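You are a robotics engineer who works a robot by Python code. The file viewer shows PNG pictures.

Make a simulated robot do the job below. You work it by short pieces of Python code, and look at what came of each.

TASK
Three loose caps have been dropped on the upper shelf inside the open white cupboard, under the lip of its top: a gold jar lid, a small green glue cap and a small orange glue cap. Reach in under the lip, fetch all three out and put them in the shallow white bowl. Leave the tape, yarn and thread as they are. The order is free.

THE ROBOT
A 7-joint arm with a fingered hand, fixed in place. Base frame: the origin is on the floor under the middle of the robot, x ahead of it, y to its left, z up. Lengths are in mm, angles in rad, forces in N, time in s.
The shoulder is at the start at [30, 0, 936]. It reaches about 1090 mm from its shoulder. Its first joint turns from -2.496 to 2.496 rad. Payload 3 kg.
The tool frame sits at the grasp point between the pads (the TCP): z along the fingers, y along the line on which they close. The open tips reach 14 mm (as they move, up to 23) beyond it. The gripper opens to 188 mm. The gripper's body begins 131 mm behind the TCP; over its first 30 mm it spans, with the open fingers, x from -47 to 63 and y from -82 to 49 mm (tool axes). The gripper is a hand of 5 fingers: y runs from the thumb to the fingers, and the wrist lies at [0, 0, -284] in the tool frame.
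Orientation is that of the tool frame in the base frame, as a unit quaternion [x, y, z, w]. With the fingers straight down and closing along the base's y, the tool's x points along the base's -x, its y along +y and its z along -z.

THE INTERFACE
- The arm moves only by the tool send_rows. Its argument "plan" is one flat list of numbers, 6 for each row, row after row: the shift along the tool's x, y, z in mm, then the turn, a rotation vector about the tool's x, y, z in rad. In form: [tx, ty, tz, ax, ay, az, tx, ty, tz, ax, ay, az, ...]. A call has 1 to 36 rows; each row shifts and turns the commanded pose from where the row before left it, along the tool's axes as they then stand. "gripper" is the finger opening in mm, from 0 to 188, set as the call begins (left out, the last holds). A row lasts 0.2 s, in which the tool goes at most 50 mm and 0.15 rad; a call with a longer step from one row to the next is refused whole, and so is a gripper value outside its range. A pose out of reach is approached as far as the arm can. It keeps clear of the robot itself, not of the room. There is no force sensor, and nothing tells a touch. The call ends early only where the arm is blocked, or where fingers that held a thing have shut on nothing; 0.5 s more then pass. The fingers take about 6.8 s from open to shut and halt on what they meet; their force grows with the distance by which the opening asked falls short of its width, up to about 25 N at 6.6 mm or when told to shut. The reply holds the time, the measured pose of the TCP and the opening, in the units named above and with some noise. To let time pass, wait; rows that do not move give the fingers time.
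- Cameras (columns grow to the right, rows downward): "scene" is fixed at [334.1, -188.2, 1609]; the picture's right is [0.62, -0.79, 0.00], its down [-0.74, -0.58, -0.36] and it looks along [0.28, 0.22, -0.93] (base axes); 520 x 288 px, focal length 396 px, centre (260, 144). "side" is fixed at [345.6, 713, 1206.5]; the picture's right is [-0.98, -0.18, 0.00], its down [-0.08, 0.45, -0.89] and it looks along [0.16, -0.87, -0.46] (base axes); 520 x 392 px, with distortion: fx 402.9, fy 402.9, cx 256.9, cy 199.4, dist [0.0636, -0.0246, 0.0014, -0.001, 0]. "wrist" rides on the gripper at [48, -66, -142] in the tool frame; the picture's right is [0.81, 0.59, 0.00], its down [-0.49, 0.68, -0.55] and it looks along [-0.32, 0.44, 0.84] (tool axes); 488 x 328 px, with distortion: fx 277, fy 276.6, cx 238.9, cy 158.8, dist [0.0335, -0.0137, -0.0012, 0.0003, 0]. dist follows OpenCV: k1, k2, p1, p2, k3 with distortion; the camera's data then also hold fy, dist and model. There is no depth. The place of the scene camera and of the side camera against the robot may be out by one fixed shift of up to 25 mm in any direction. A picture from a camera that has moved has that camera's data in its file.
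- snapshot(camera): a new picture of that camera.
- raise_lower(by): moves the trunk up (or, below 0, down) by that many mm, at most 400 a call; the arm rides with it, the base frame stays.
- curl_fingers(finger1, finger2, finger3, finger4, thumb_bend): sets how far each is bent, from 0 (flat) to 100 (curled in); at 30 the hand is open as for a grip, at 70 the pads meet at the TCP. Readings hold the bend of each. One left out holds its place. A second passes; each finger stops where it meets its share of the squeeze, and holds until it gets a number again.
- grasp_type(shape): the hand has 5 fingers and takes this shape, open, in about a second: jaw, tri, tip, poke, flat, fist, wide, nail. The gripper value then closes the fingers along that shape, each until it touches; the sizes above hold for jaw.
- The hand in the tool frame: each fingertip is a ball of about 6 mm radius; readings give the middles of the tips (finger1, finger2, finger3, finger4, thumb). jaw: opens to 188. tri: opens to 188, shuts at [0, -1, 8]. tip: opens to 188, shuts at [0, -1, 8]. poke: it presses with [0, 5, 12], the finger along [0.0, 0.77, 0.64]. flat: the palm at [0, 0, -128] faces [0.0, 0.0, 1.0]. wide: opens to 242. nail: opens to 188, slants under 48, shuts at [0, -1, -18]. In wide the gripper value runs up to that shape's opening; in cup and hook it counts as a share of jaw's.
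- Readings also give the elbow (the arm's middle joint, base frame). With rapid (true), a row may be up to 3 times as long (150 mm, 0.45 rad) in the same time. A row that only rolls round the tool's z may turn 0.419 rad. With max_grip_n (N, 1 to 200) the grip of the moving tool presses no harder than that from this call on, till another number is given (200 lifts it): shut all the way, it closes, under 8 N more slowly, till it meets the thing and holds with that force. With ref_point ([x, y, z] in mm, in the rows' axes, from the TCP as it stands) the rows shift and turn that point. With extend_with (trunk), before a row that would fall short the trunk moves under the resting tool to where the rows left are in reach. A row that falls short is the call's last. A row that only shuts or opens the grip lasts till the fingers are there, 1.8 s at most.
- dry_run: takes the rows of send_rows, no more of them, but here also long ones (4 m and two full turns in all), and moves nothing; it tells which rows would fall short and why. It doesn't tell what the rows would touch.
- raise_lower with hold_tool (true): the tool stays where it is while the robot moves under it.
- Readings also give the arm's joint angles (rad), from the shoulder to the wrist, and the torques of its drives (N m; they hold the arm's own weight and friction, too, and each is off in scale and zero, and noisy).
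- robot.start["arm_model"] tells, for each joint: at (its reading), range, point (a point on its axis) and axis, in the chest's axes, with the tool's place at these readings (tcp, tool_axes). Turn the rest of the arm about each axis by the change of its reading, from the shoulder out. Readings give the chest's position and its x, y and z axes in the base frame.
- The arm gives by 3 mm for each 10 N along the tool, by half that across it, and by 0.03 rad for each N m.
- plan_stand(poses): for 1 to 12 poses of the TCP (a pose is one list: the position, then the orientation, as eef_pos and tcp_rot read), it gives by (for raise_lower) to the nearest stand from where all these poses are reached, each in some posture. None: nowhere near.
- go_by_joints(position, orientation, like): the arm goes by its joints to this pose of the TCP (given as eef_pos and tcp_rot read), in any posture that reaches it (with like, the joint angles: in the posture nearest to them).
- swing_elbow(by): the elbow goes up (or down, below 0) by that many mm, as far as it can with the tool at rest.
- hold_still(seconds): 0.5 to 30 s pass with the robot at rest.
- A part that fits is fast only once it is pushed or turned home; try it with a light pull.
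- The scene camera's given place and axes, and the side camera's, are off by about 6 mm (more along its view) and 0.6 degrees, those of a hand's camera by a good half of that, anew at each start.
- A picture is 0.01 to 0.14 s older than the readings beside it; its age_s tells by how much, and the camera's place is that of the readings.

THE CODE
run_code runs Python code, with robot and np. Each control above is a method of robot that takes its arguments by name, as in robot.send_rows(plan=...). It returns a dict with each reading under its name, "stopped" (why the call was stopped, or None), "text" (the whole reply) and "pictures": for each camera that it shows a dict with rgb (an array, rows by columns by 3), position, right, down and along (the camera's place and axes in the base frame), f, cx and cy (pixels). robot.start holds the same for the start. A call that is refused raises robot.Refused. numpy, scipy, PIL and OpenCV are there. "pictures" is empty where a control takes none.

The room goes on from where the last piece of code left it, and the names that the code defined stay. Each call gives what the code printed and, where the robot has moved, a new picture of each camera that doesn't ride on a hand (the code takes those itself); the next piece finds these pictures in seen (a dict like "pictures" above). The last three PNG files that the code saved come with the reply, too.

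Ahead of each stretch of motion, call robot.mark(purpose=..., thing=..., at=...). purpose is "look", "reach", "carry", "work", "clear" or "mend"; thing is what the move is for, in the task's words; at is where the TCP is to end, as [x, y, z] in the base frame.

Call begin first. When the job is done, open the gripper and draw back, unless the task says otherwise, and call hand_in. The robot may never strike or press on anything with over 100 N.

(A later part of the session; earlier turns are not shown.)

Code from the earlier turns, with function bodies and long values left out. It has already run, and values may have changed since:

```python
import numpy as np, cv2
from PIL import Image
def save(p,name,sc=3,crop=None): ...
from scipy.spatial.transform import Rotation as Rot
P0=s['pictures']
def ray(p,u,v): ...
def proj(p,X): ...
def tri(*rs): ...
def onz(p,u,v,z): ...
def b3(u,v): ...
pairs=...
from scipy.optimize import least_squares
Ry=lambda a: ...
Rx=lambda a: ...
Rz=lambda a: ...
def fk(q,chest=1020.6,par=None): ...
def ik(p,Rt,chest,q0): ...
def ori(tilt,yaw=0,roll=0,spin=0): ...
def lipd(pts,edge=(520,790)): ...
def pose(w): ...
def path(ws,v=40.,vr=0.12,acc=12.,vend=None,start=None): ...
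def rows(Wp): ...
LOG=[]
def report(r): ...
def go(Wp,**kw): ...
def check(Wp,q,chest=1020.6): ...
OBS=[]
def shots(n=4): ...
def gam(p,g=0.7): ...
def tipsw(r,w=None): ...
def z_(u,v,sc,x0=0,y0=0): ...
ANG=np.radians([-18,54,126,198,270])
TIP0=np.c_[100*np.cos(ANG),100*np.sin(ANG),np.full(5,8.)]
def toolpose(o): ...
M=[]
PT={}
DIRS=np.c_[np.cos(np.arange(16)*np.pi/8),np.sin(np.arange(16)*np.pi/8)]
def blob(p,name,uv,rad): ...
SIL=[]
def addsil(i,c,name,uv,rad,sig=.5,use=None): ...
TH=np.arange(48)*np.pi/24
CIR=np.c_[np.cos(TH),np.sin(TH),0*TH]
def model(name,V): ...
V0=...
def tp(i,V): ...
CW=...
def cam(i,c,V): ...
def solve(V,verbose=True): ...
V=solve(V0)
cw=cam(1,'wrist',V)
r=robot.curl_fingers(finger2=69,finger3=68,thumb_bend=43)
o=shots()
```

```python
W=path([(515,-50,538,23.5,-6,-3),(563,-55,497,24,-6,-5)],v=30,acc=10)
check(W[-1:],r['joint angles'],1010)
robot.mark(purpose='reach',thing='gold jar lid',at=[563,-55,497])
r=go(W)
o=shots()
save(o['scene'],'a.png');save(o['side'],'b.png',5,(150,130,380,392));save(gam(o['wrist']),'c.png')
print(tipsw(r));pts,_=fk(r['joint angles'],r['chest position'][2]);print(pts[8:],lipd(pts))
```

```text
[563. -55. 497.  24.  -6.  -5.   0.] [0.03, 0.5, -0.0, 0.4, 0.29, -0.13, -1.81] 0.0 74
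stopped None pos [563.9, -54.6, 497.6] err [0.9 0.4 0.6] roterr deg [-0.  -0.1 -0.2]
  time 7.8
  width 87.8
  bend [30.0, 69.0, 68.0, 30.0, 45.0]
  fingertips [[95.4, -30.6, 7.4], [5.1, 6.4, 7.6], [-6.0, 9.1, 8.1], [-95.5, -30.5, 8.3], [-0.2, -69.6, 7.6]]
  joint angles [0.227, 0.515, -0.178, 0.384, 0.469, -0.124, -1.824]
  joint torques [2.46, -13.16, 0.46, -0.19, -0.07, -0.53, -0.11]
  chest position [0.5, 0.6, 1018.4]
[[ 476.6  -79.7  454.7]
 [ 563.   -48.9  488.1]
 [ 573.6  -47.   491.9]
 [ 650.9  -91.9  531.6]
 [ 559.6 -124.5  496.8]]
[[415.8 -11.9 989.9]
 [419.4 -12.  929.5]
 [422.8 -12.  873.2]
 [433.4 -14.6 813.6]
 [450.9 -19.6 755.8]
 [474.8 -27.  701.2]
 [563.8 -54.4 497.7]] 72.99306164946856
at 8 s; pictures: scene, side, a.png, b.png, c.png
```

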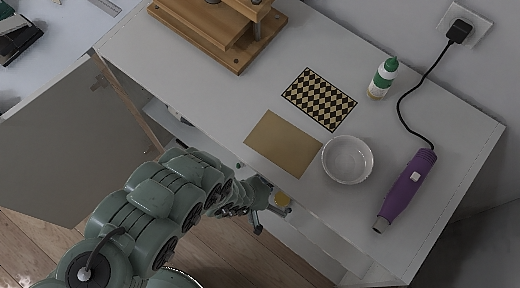

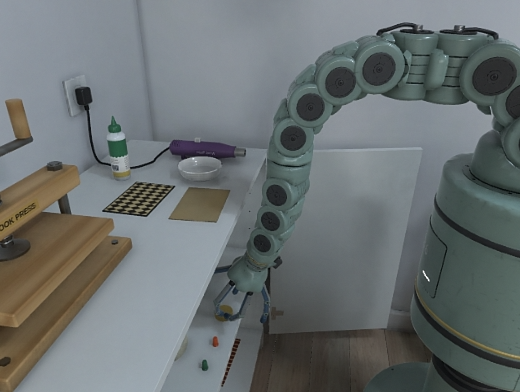

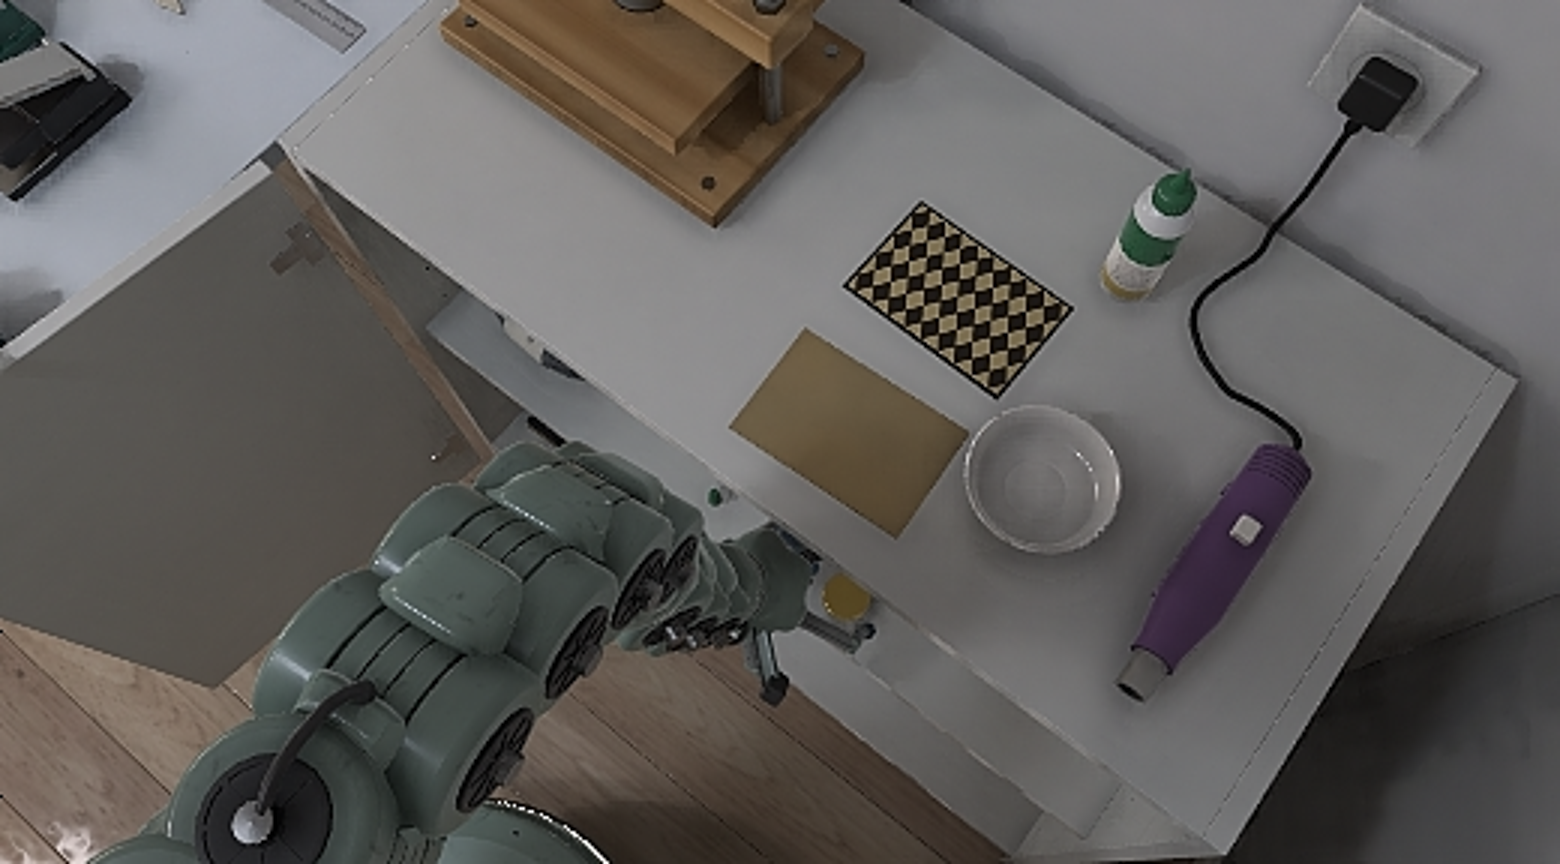

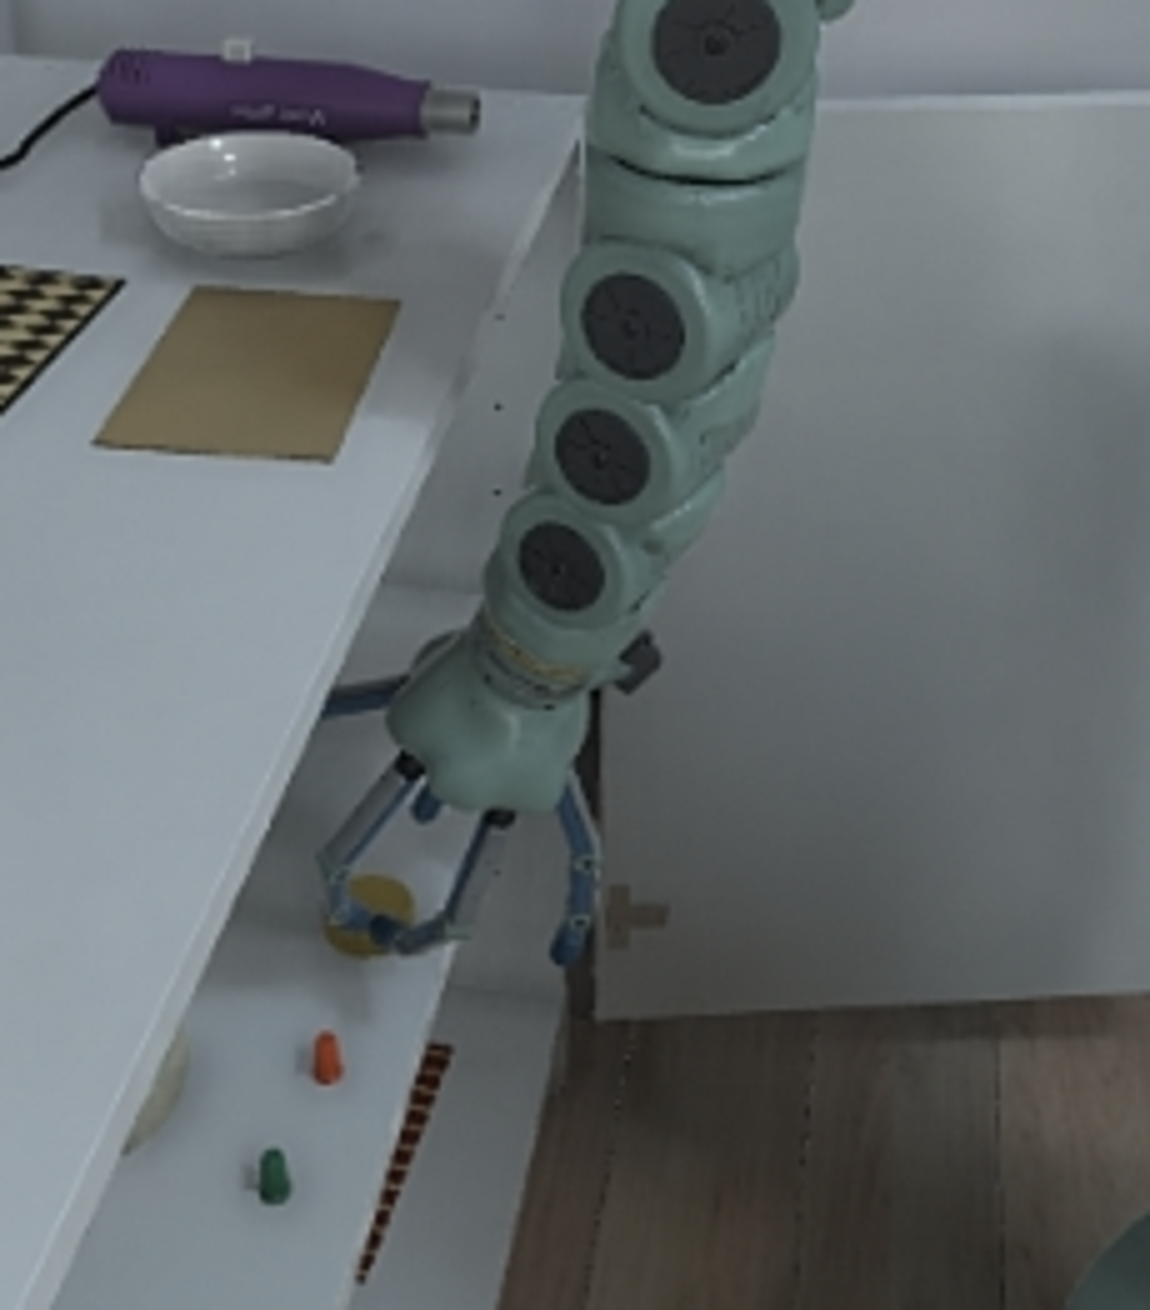

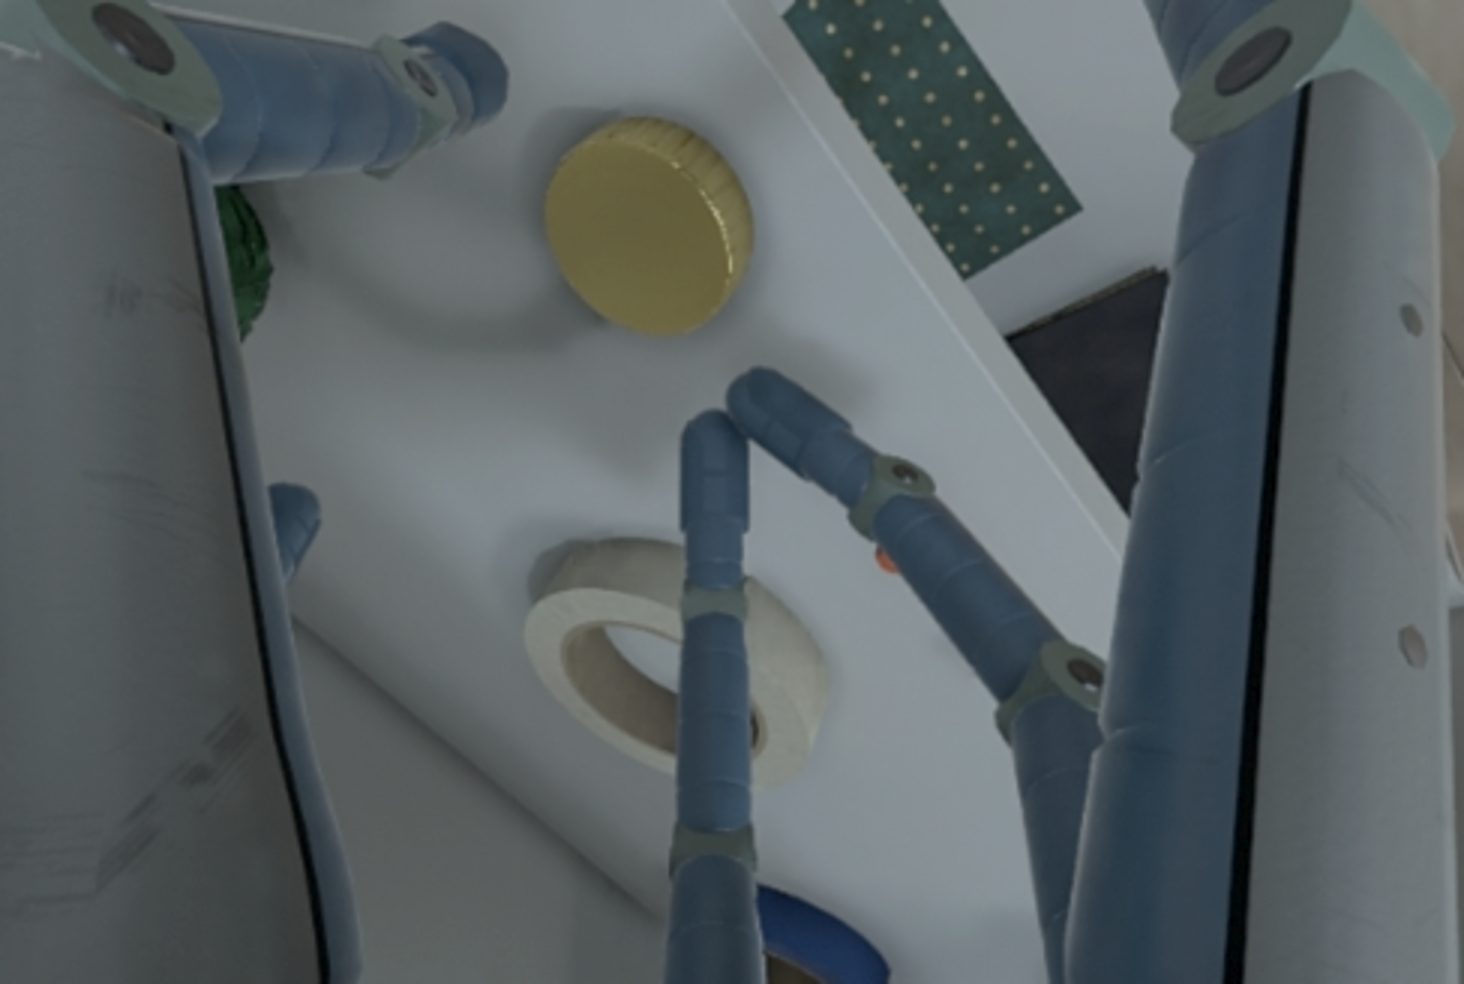

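```python
def ft(i,j):
    t=np.array(OBS[i]['r']['fingertips'][j]);u=np.array([np.cos(ANG[j]),np.sin(ANG[j])]);return np.r_[u*(u@t[:2]),t[2]]
print(len(OBS))
for j,uv in {1:(893,421),2:(715,533)}.items(): M.append((2,'wrist','tool',ft(2,j),z_(*uv,3),1.5))
for j,uv in {1:(756,396),2:(715,439),4:(475,73)}.items(): M.append((3,'wrist','tool',ft(3,j),z_(*uv,3),1.5 if j==4 else 1.))
addsil(2,'wrist','lid',(173,79),30);addsil(2,'wrist','orange',(234.5,138),15);addsil(2,'wrist','green',(266,174),15)
addsil(3,'wrist','lid',(216,75),44)
for k,(a,b) in {'dots':((899,180),(1083,210))}.items():
    V['P'+k]=tri(ray(cam(2,'wrist',V),*z_(*a,3)),ray(cam(3,'wrist',V),*z_(*b,3)))[0]
    M.append((2,'wrist','pt',k,z_(*a,3),.6));M.append((3,'wrist','pt',k,z_(*b,3),.6))
V=solve(V,False)
def overlay(i,c,name,sc=3,crop=None,objs=('lid','orange','green')):
    i=i%len(OBS);p=cam(i,c,V);im=gam(p);x0,y0=(0,0) if crop is None else crop[:2]
    if crop: im=im[crop[1]:crop[3],crop[0]:crop[2]]
    im=cv2.resize(im,None,fx=sc,fy=sc,interpolation=cv2.INTER_CUBIC)
    T=lambda X:((proj(p,X)-(x0,y0)+.5)*sc-.5)
    for n in objs: cv2.polylines(im,[cv2.convexHull(T(model(n,V)).round().astype(np.int32))],True,(255,0,255),1)
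    t,Rm=tp(i,V)
    for j in range(5):
        X=t+Rm@ft(i,j);u=T(X)[0];cv2.circle(im,tuple(int(round(a)) for a in u),int(6*p['f']*sc/((X-p['position'])@p['along'])),(255,255,0),1)
    Image.fromarray(im).save(name)
overlay(3,'wrist','c.png');overlay(3,'side','b.png',12,(190,265,290,380))
```

```text
4
shift [4.07, -7.87, 8.67] +- [3.2 3.9 3.8]
scene [-2.34, 0.21, -5.29, -0.39, -0.0, 0.05] +- [3.6 3.2 4.  0.1 0.1 0.1]
side [-2.08, -0.69, 9.12, -0.02, 0.34, -0.37] +- [3.1 3.4 4.4 0.1 0.1 0.1]
wrist [0.65, 5.53, 0.79, 0.12, 0.06, -0.08] +- [0.6 0.6 0.8 0.1 0.1 0.1]
zs [451.21] +- [0.9]
zt [800.56] +- [0.9]
lid [580.2, -85.82] +- [0.7 0.5]
orange [574.47, 13.99] +- [0.7 0.5]
green [579.32, 83.01] +- [0.7 0.6]
lidsz [23.43, 14.43] +- [0.2 0.7]
capsz [6.9, 4.6, 23.45] +- [0.2 0.4 0.8]
(1, 'wrist', array([58.8, 80.9,  8. ]), array([1.8, 0.4]))
(1, 'wrist', array([-58.8,  80.9,   8. ]), array([ 0.3, -1.5]))
(2, 'wrist', array([23.2, 32. , 14. ]), array([-1.6,  1.7]))
(2, 'wrist', array([-23. ,  31.7,  13.7]), array([ 0.4, -2.5]))
(3, 'wrist', array([4.8, 6.6, 7.6]), array([-0.6,  1.5]))
(3, 'wrist', array([-6.4,  8.8,  8.1]), array([ 0.5, -1.6]))
(3, 'wrist', array([ -0. , -69.6,   7.6]), array([-1.3,  3.8]))
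at 8 s; pictures: c.png, b.png
```

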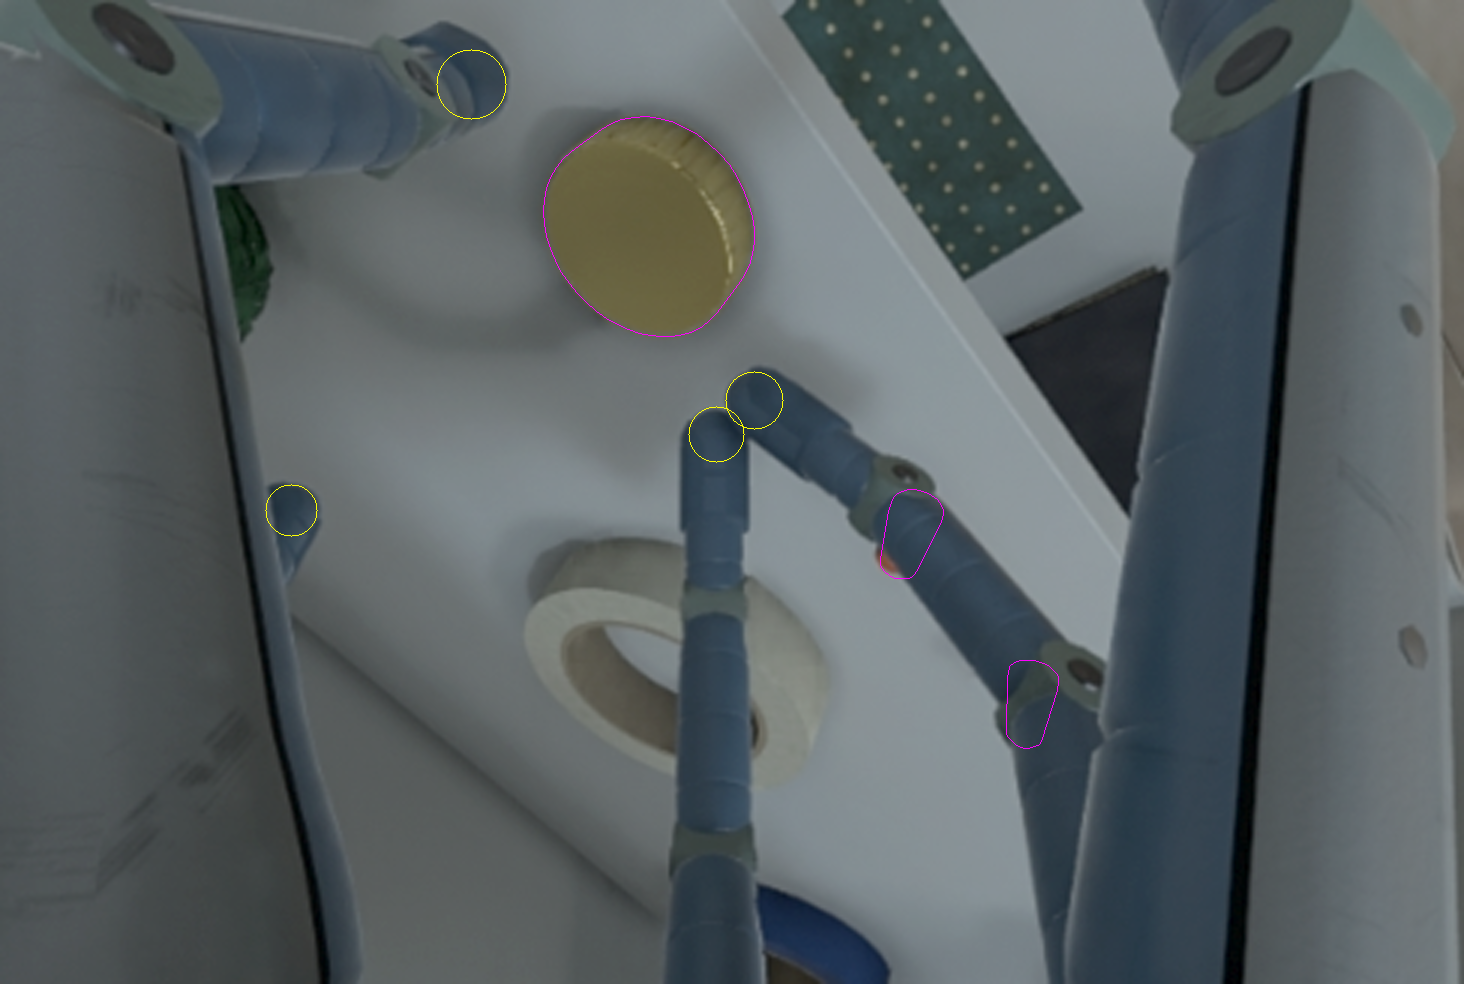

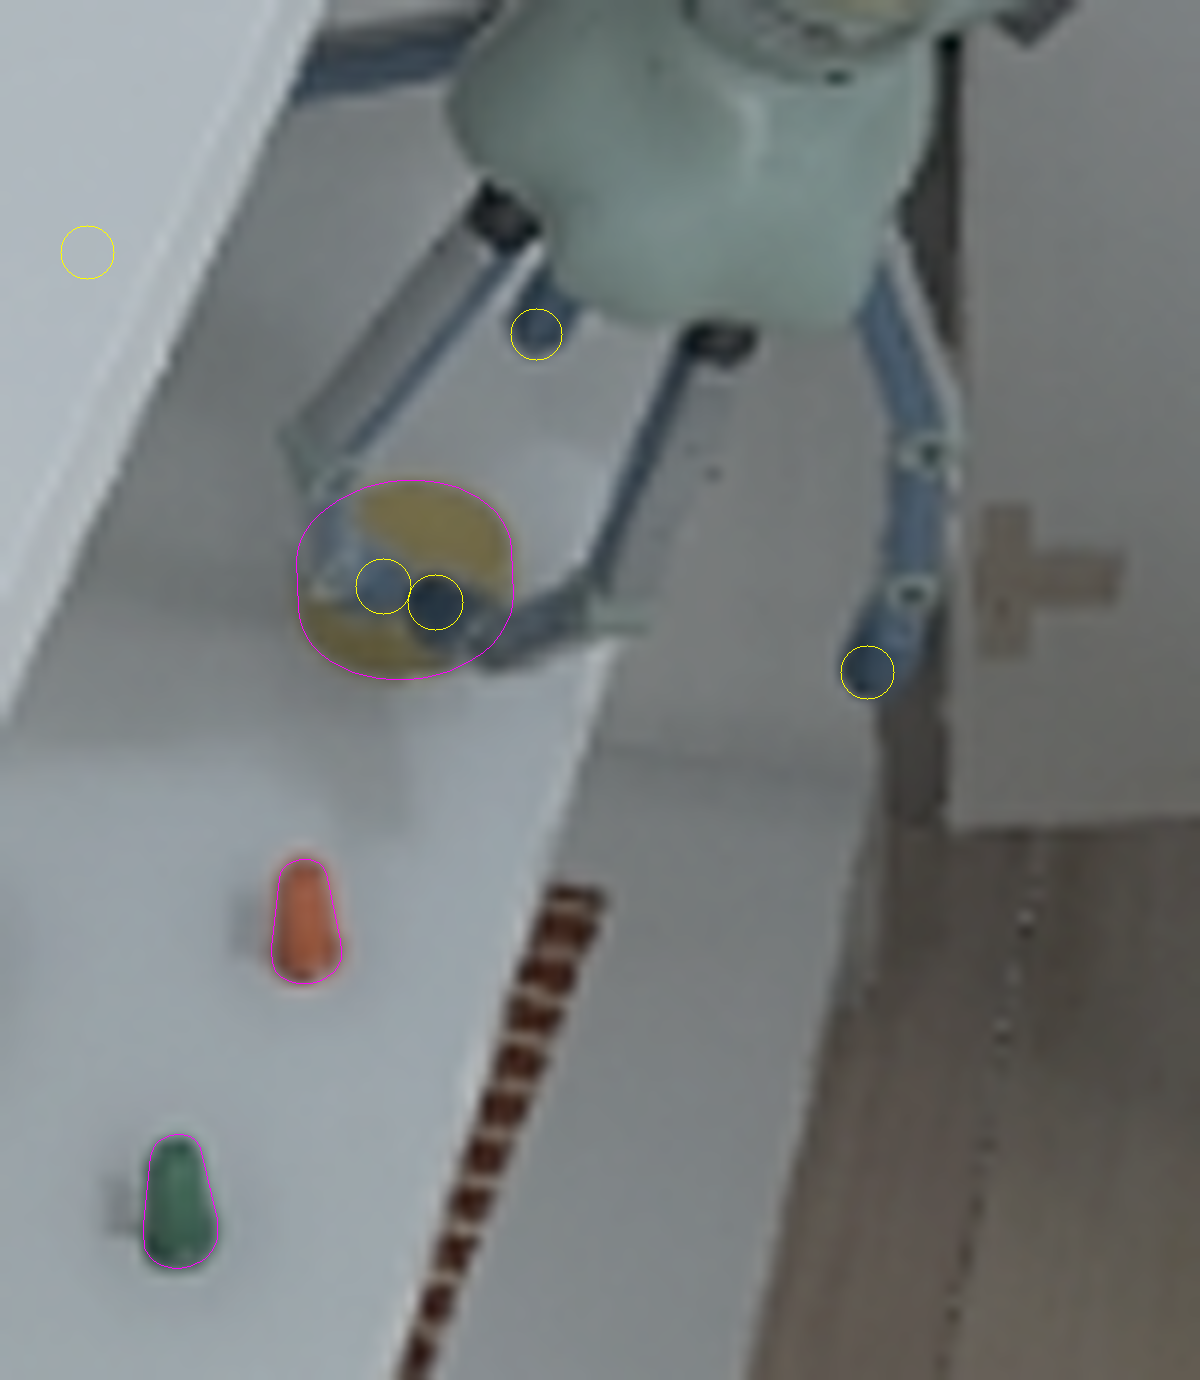

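```python
Rg=ori(24,-6,0.5)
f2=ft(3,1);f3=ft(3,2)
ctr=np.array([0,6.6-29.1-1.5,7.8])   # lid centre in the tool frame
pg=np.r_[V['lid'],0]-Rg@ctr
pg[2]=V['zs'][0]+6+1.0-(Rg@f2)[2]
print(pg,[pg+Rg@ft(3,j) for j in range(5)])
pg=pg-[.4,.4,.5]
W=path([(pg[0]-3,pg[1]+5,pg[2]+13,24,-6,-1),(*pg,24,-6,.5)],v=10,vr=.03,acc=6,vend=2)
robot.mark(purpose='reach',thing='gold jar lid',at=pg.tolist())
r=go(W,max_grip_n=10)
o=shots()
print(tipsw(r));pts,_=fk(r['joint angles'],r['chest position'][2]);print(lipd(pts))
overlay(-1,'wrist','c.png');overlay(-1,'side','b.png',6,(170,180,320,380))
```

```text
[579.6 -61.7 467. ] [array([492.8, -83.3, 421.3]), array([579. , -54.9, 458.2]), array([589.6, -53.8, 462.3]), array([ 666.3, -102.2,  498. ]), array([ 575.4, -131.2,  459.5])]
stopped None pos [578.9, -61.6, 465.8] err [-0.3  0.5 -0.7] roterr deg [-0.3 -0.1 -0. ]
  time 9.4
  width 88.4
  bend [30.0, 69.0, 68.0, 30.0, 44.0]
  fingertips [[95.4, -30.6, 7.4], [5.1, 6.4, 7.6], [-6.0, 9.1, 8.1], [-95.5, -30.5, 8.3], [0.0, -71.0, 8.9]]
  joint angles [0.384, 0.559, -0.204, 0.332, 0.318, -0.094, -1.775]
  joint torques [2.33, -14.3, -0.07, -0.51, -0.1, -0.65, -0.06]
  chest position [0.6, 0.6, 1018.4]
[[ 492.1  -83.   419.9]
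 [ 578.   -55.   456.8]
 [ 588.6  -53.5  460.9]
 [ 665.7 -101.6  497.2]
 [ 575.  -132.6  457.4]]
71.77268150727019
at 9 s; pictures: scene, side, c.png, b.png
```

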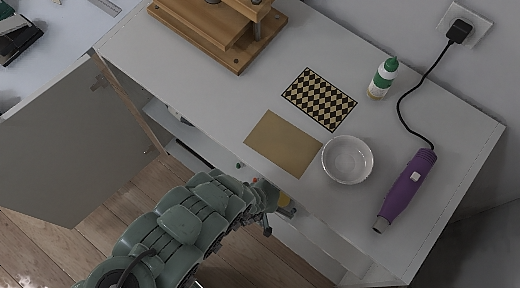

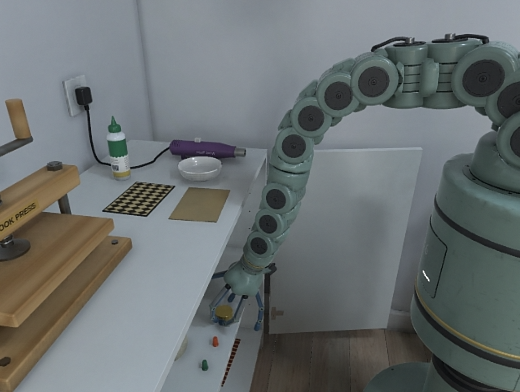

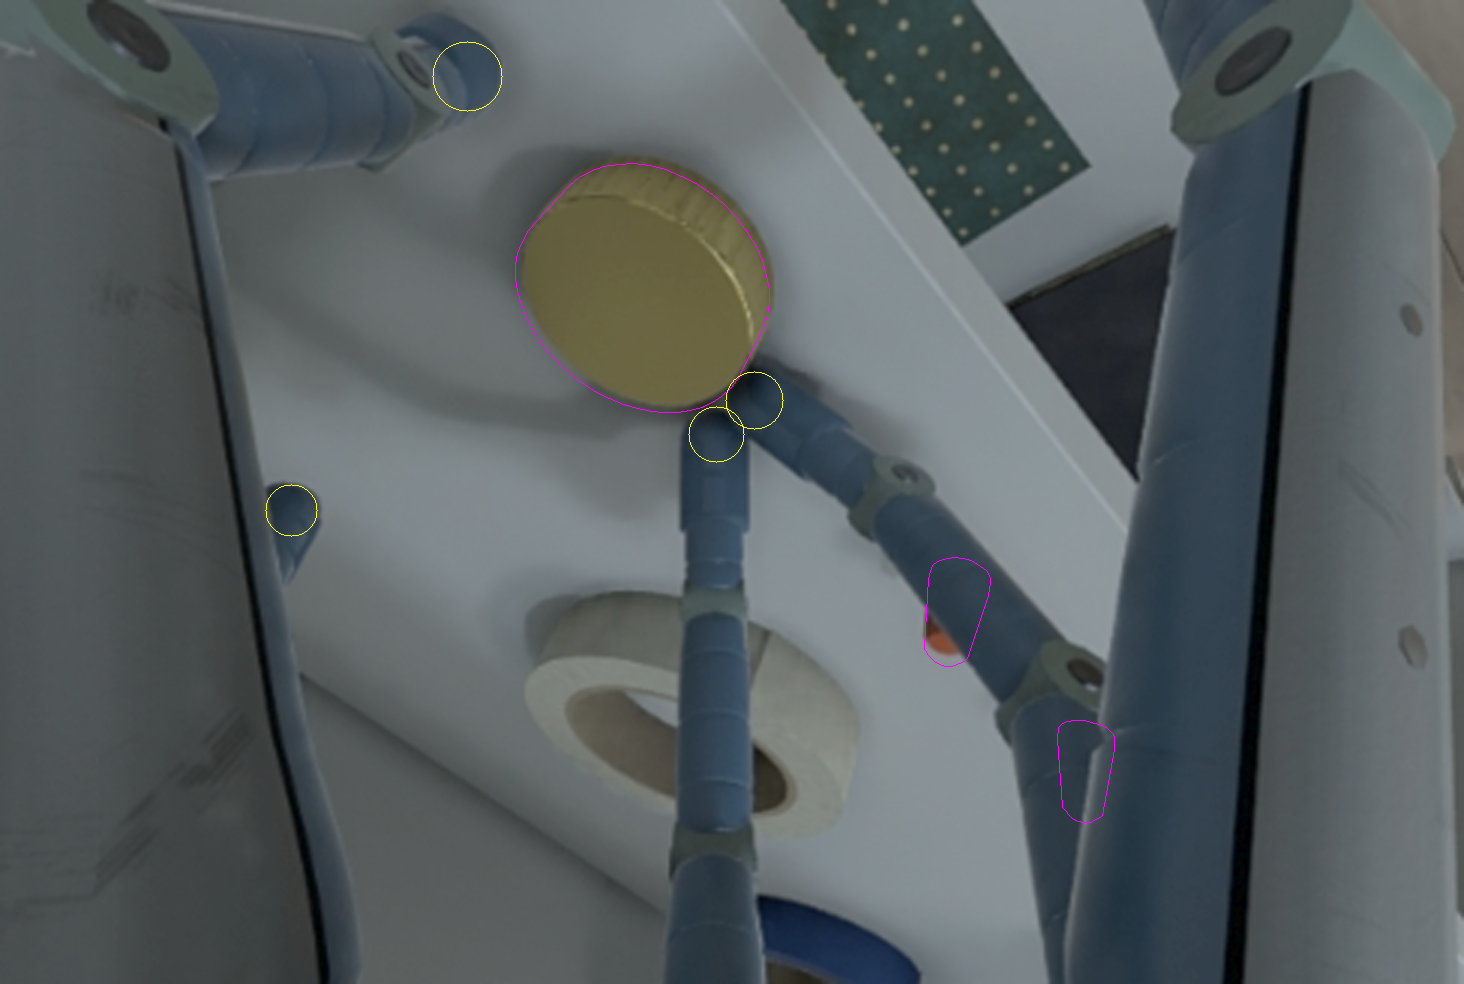

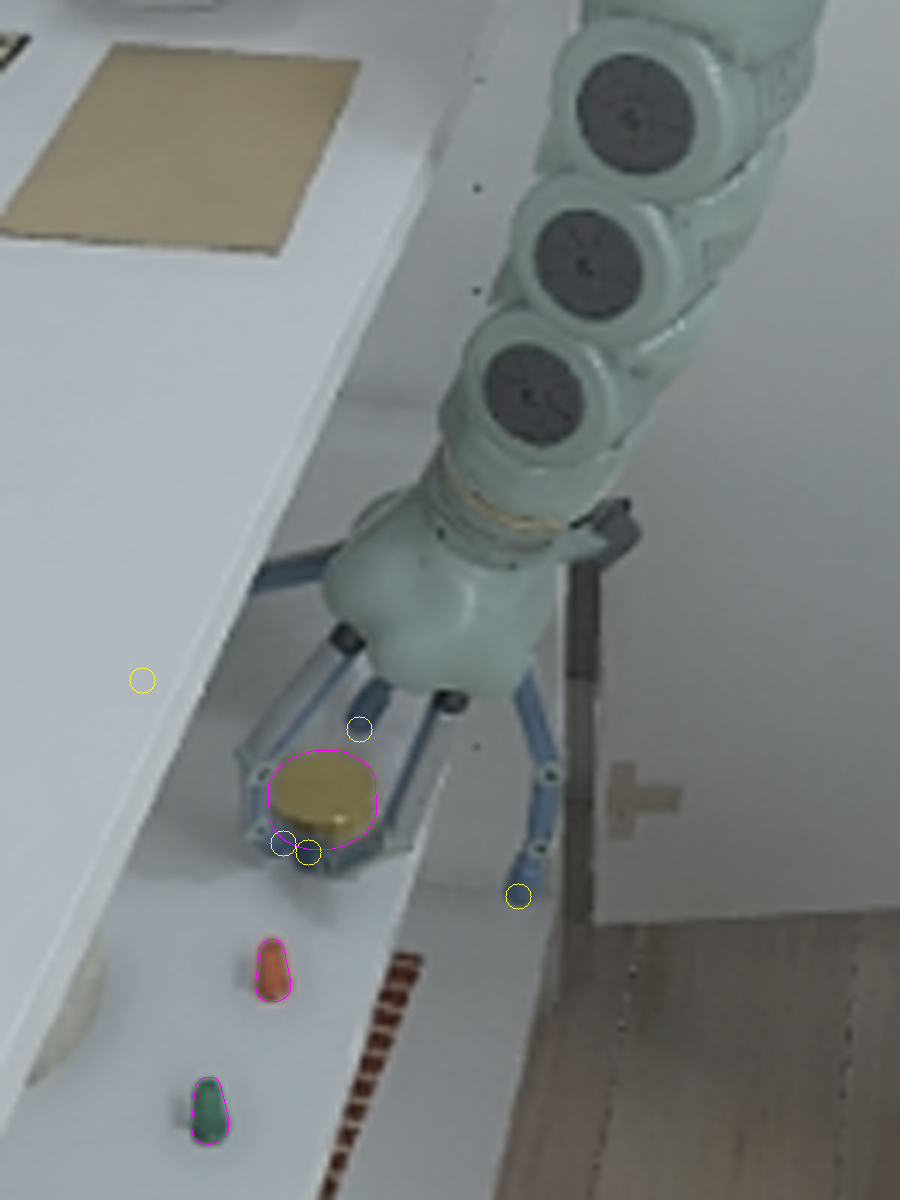

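```python
addsil(4,'wrist','lid',(215,95),52)
r=robot.curl_fingers(finger2=71,finger3=71,thumb_bend=62);LOG.append(r);report(r)
o=shots()
print(tipsw(r))
overlay(-1,'wrist','c.png');save(gam(o['side']),'b.png',12,(190,270,280,350))
```

```text
stopped None pos [579.2, -61.6, 466.3] err [ 0.   0.5 -0.2] roterr deg [-0.3 -0.1 -0. ]
  time 10.5
  width 81.5
  bend [30.0, 69.0, 69.0, 30.0, 53.0]
  fingertips [[95.4, -30.6, 7.4], [4.6, 6.3, 7.3], [-5.3, 7.5, 7.8], [-95.5, -30.5, 8.3], [-0.1, -49.2, 9.3]]
  joint angles [0.386, 0.559, -0.206, 0.332, 0.318, -0.094, -1.773]
  joint torques [2.31, -12.2, -0.22, -0.22, -0.04, -0.31, -0.05]
  chest position [0.6, 0.7, 1018.4]
[[ 492.4  -83.   420.4]
 [ 578.7  -55.2  457.8]
 [ 588.   -55.   461.4]
 [ 666.  -101.6  497.7]
 [ 577.9 -110.9  457.7]]
at 10 s; pictures: scene, side, c.png, b.png
```

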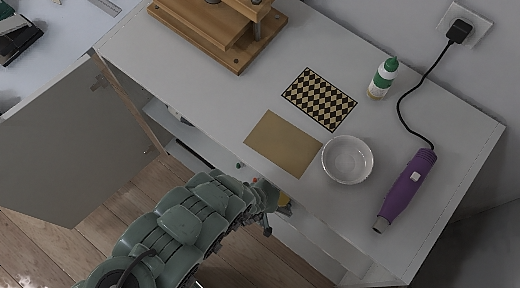

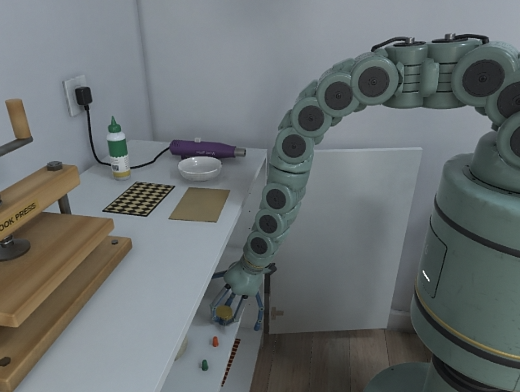

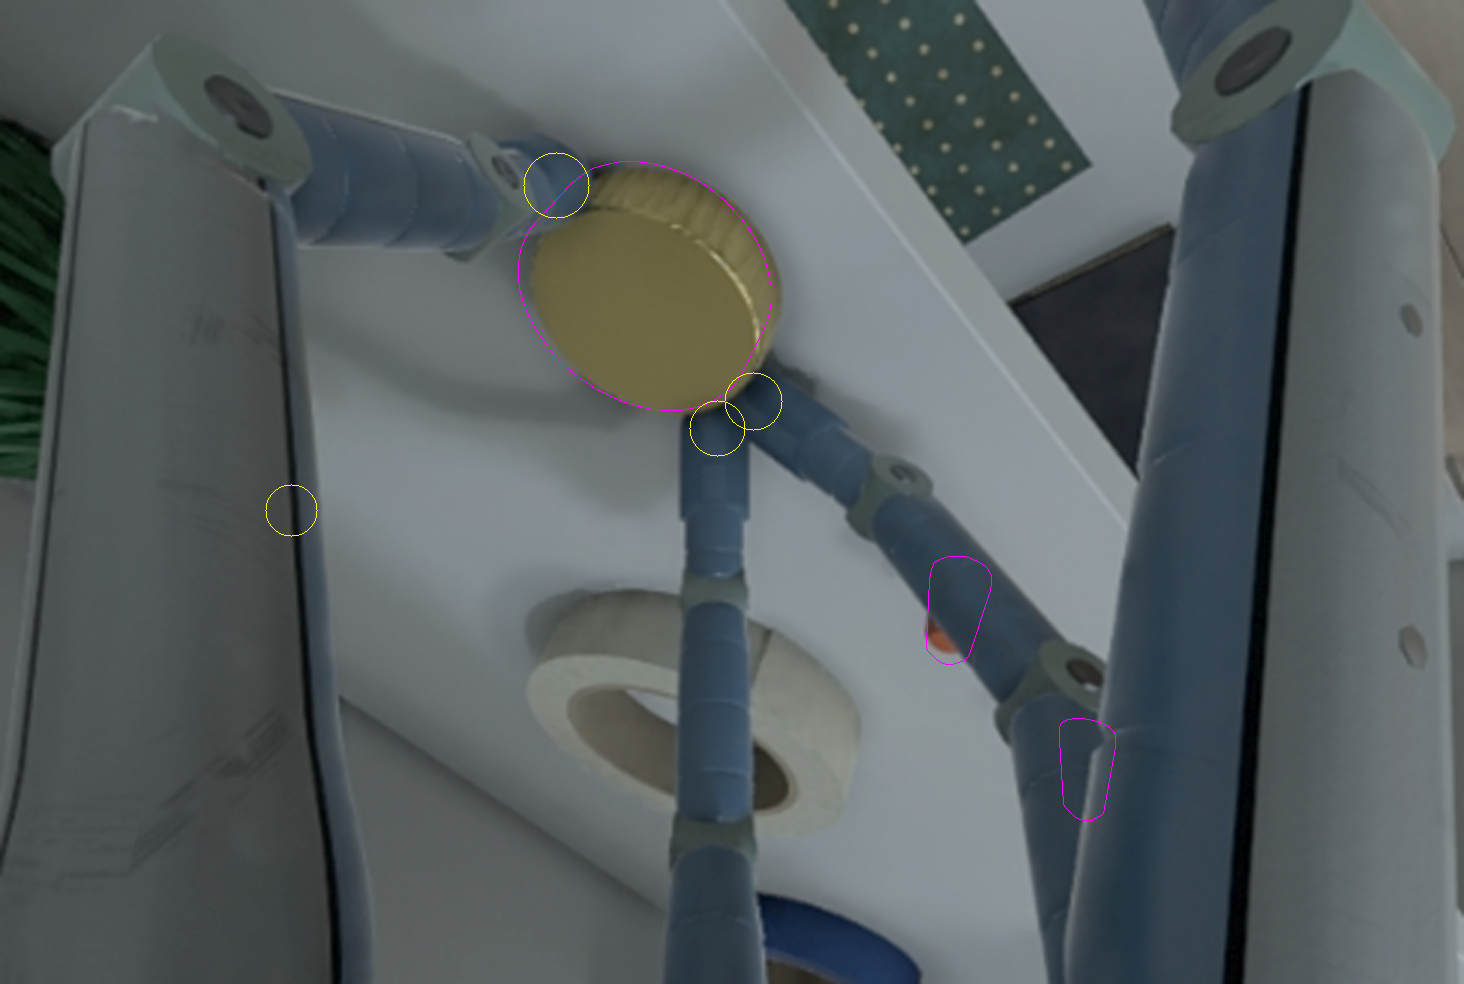

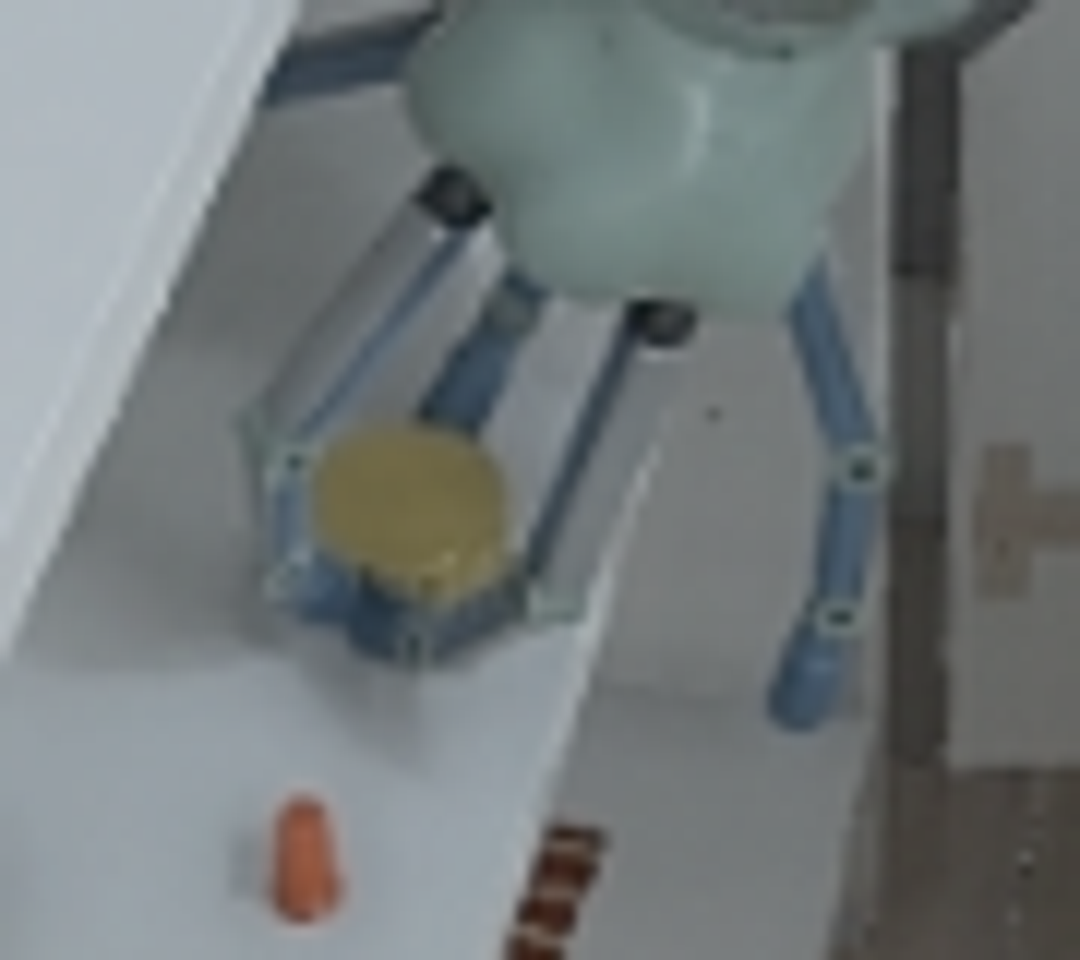

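```python
robot.mark(purpose='carry',thing='gold jar lid',at=[568,-61,495])
W=path([(pg[0]-2,pg[1],pg[2]+12,24,-6,.5),(568,-61,495,24,-6,.5)],v=12,acc=5,vend=8)
r=go(W)
o=shots()
save(gam(o['wrist']),'c.png')
def ctr_(im): 
    im=im.astype(float);a,b=np.percentile(im,[1,99.5]);return np.clip((im-a)/(b-a)*255,0,255).astype(np.uint8)
save(ctr_(o['scene']['rgb'][125:195,312:384]),'a.png',14);save(ctr_(o['side']['rgb'][148:190,170:230]),'b.png',18)
```

```text
stopped None pos [568.2, -61.3, 495.8] err [ 0.2 -0.3  0.8] roterr deg [ 0.   0.1 -0.2]
  time 11.9
  width 81.5
  bend [30.0, 69.0, 69.0, 30.0, 53.0]
  fingertips [[95.4, -30.6, 7.4], [4.6, 6.3, 7.3], [-5.3, 7.5, 7.8], [-95.5, -30.5, 8.3], [0.2, -48.3, 8.8]]
  joint angles [0.475, 0.522, -0.302, 0.363, 0.29, -0.099, -1.625]
  joint torques [2.78, -13.38, 0.58, -0.3, -0.06, -0.64, -0.08]
  chest position [0.6, 0.7, 1018.4]
at 12 s; pictures: scene, side, c.png, a.png, b.png
```

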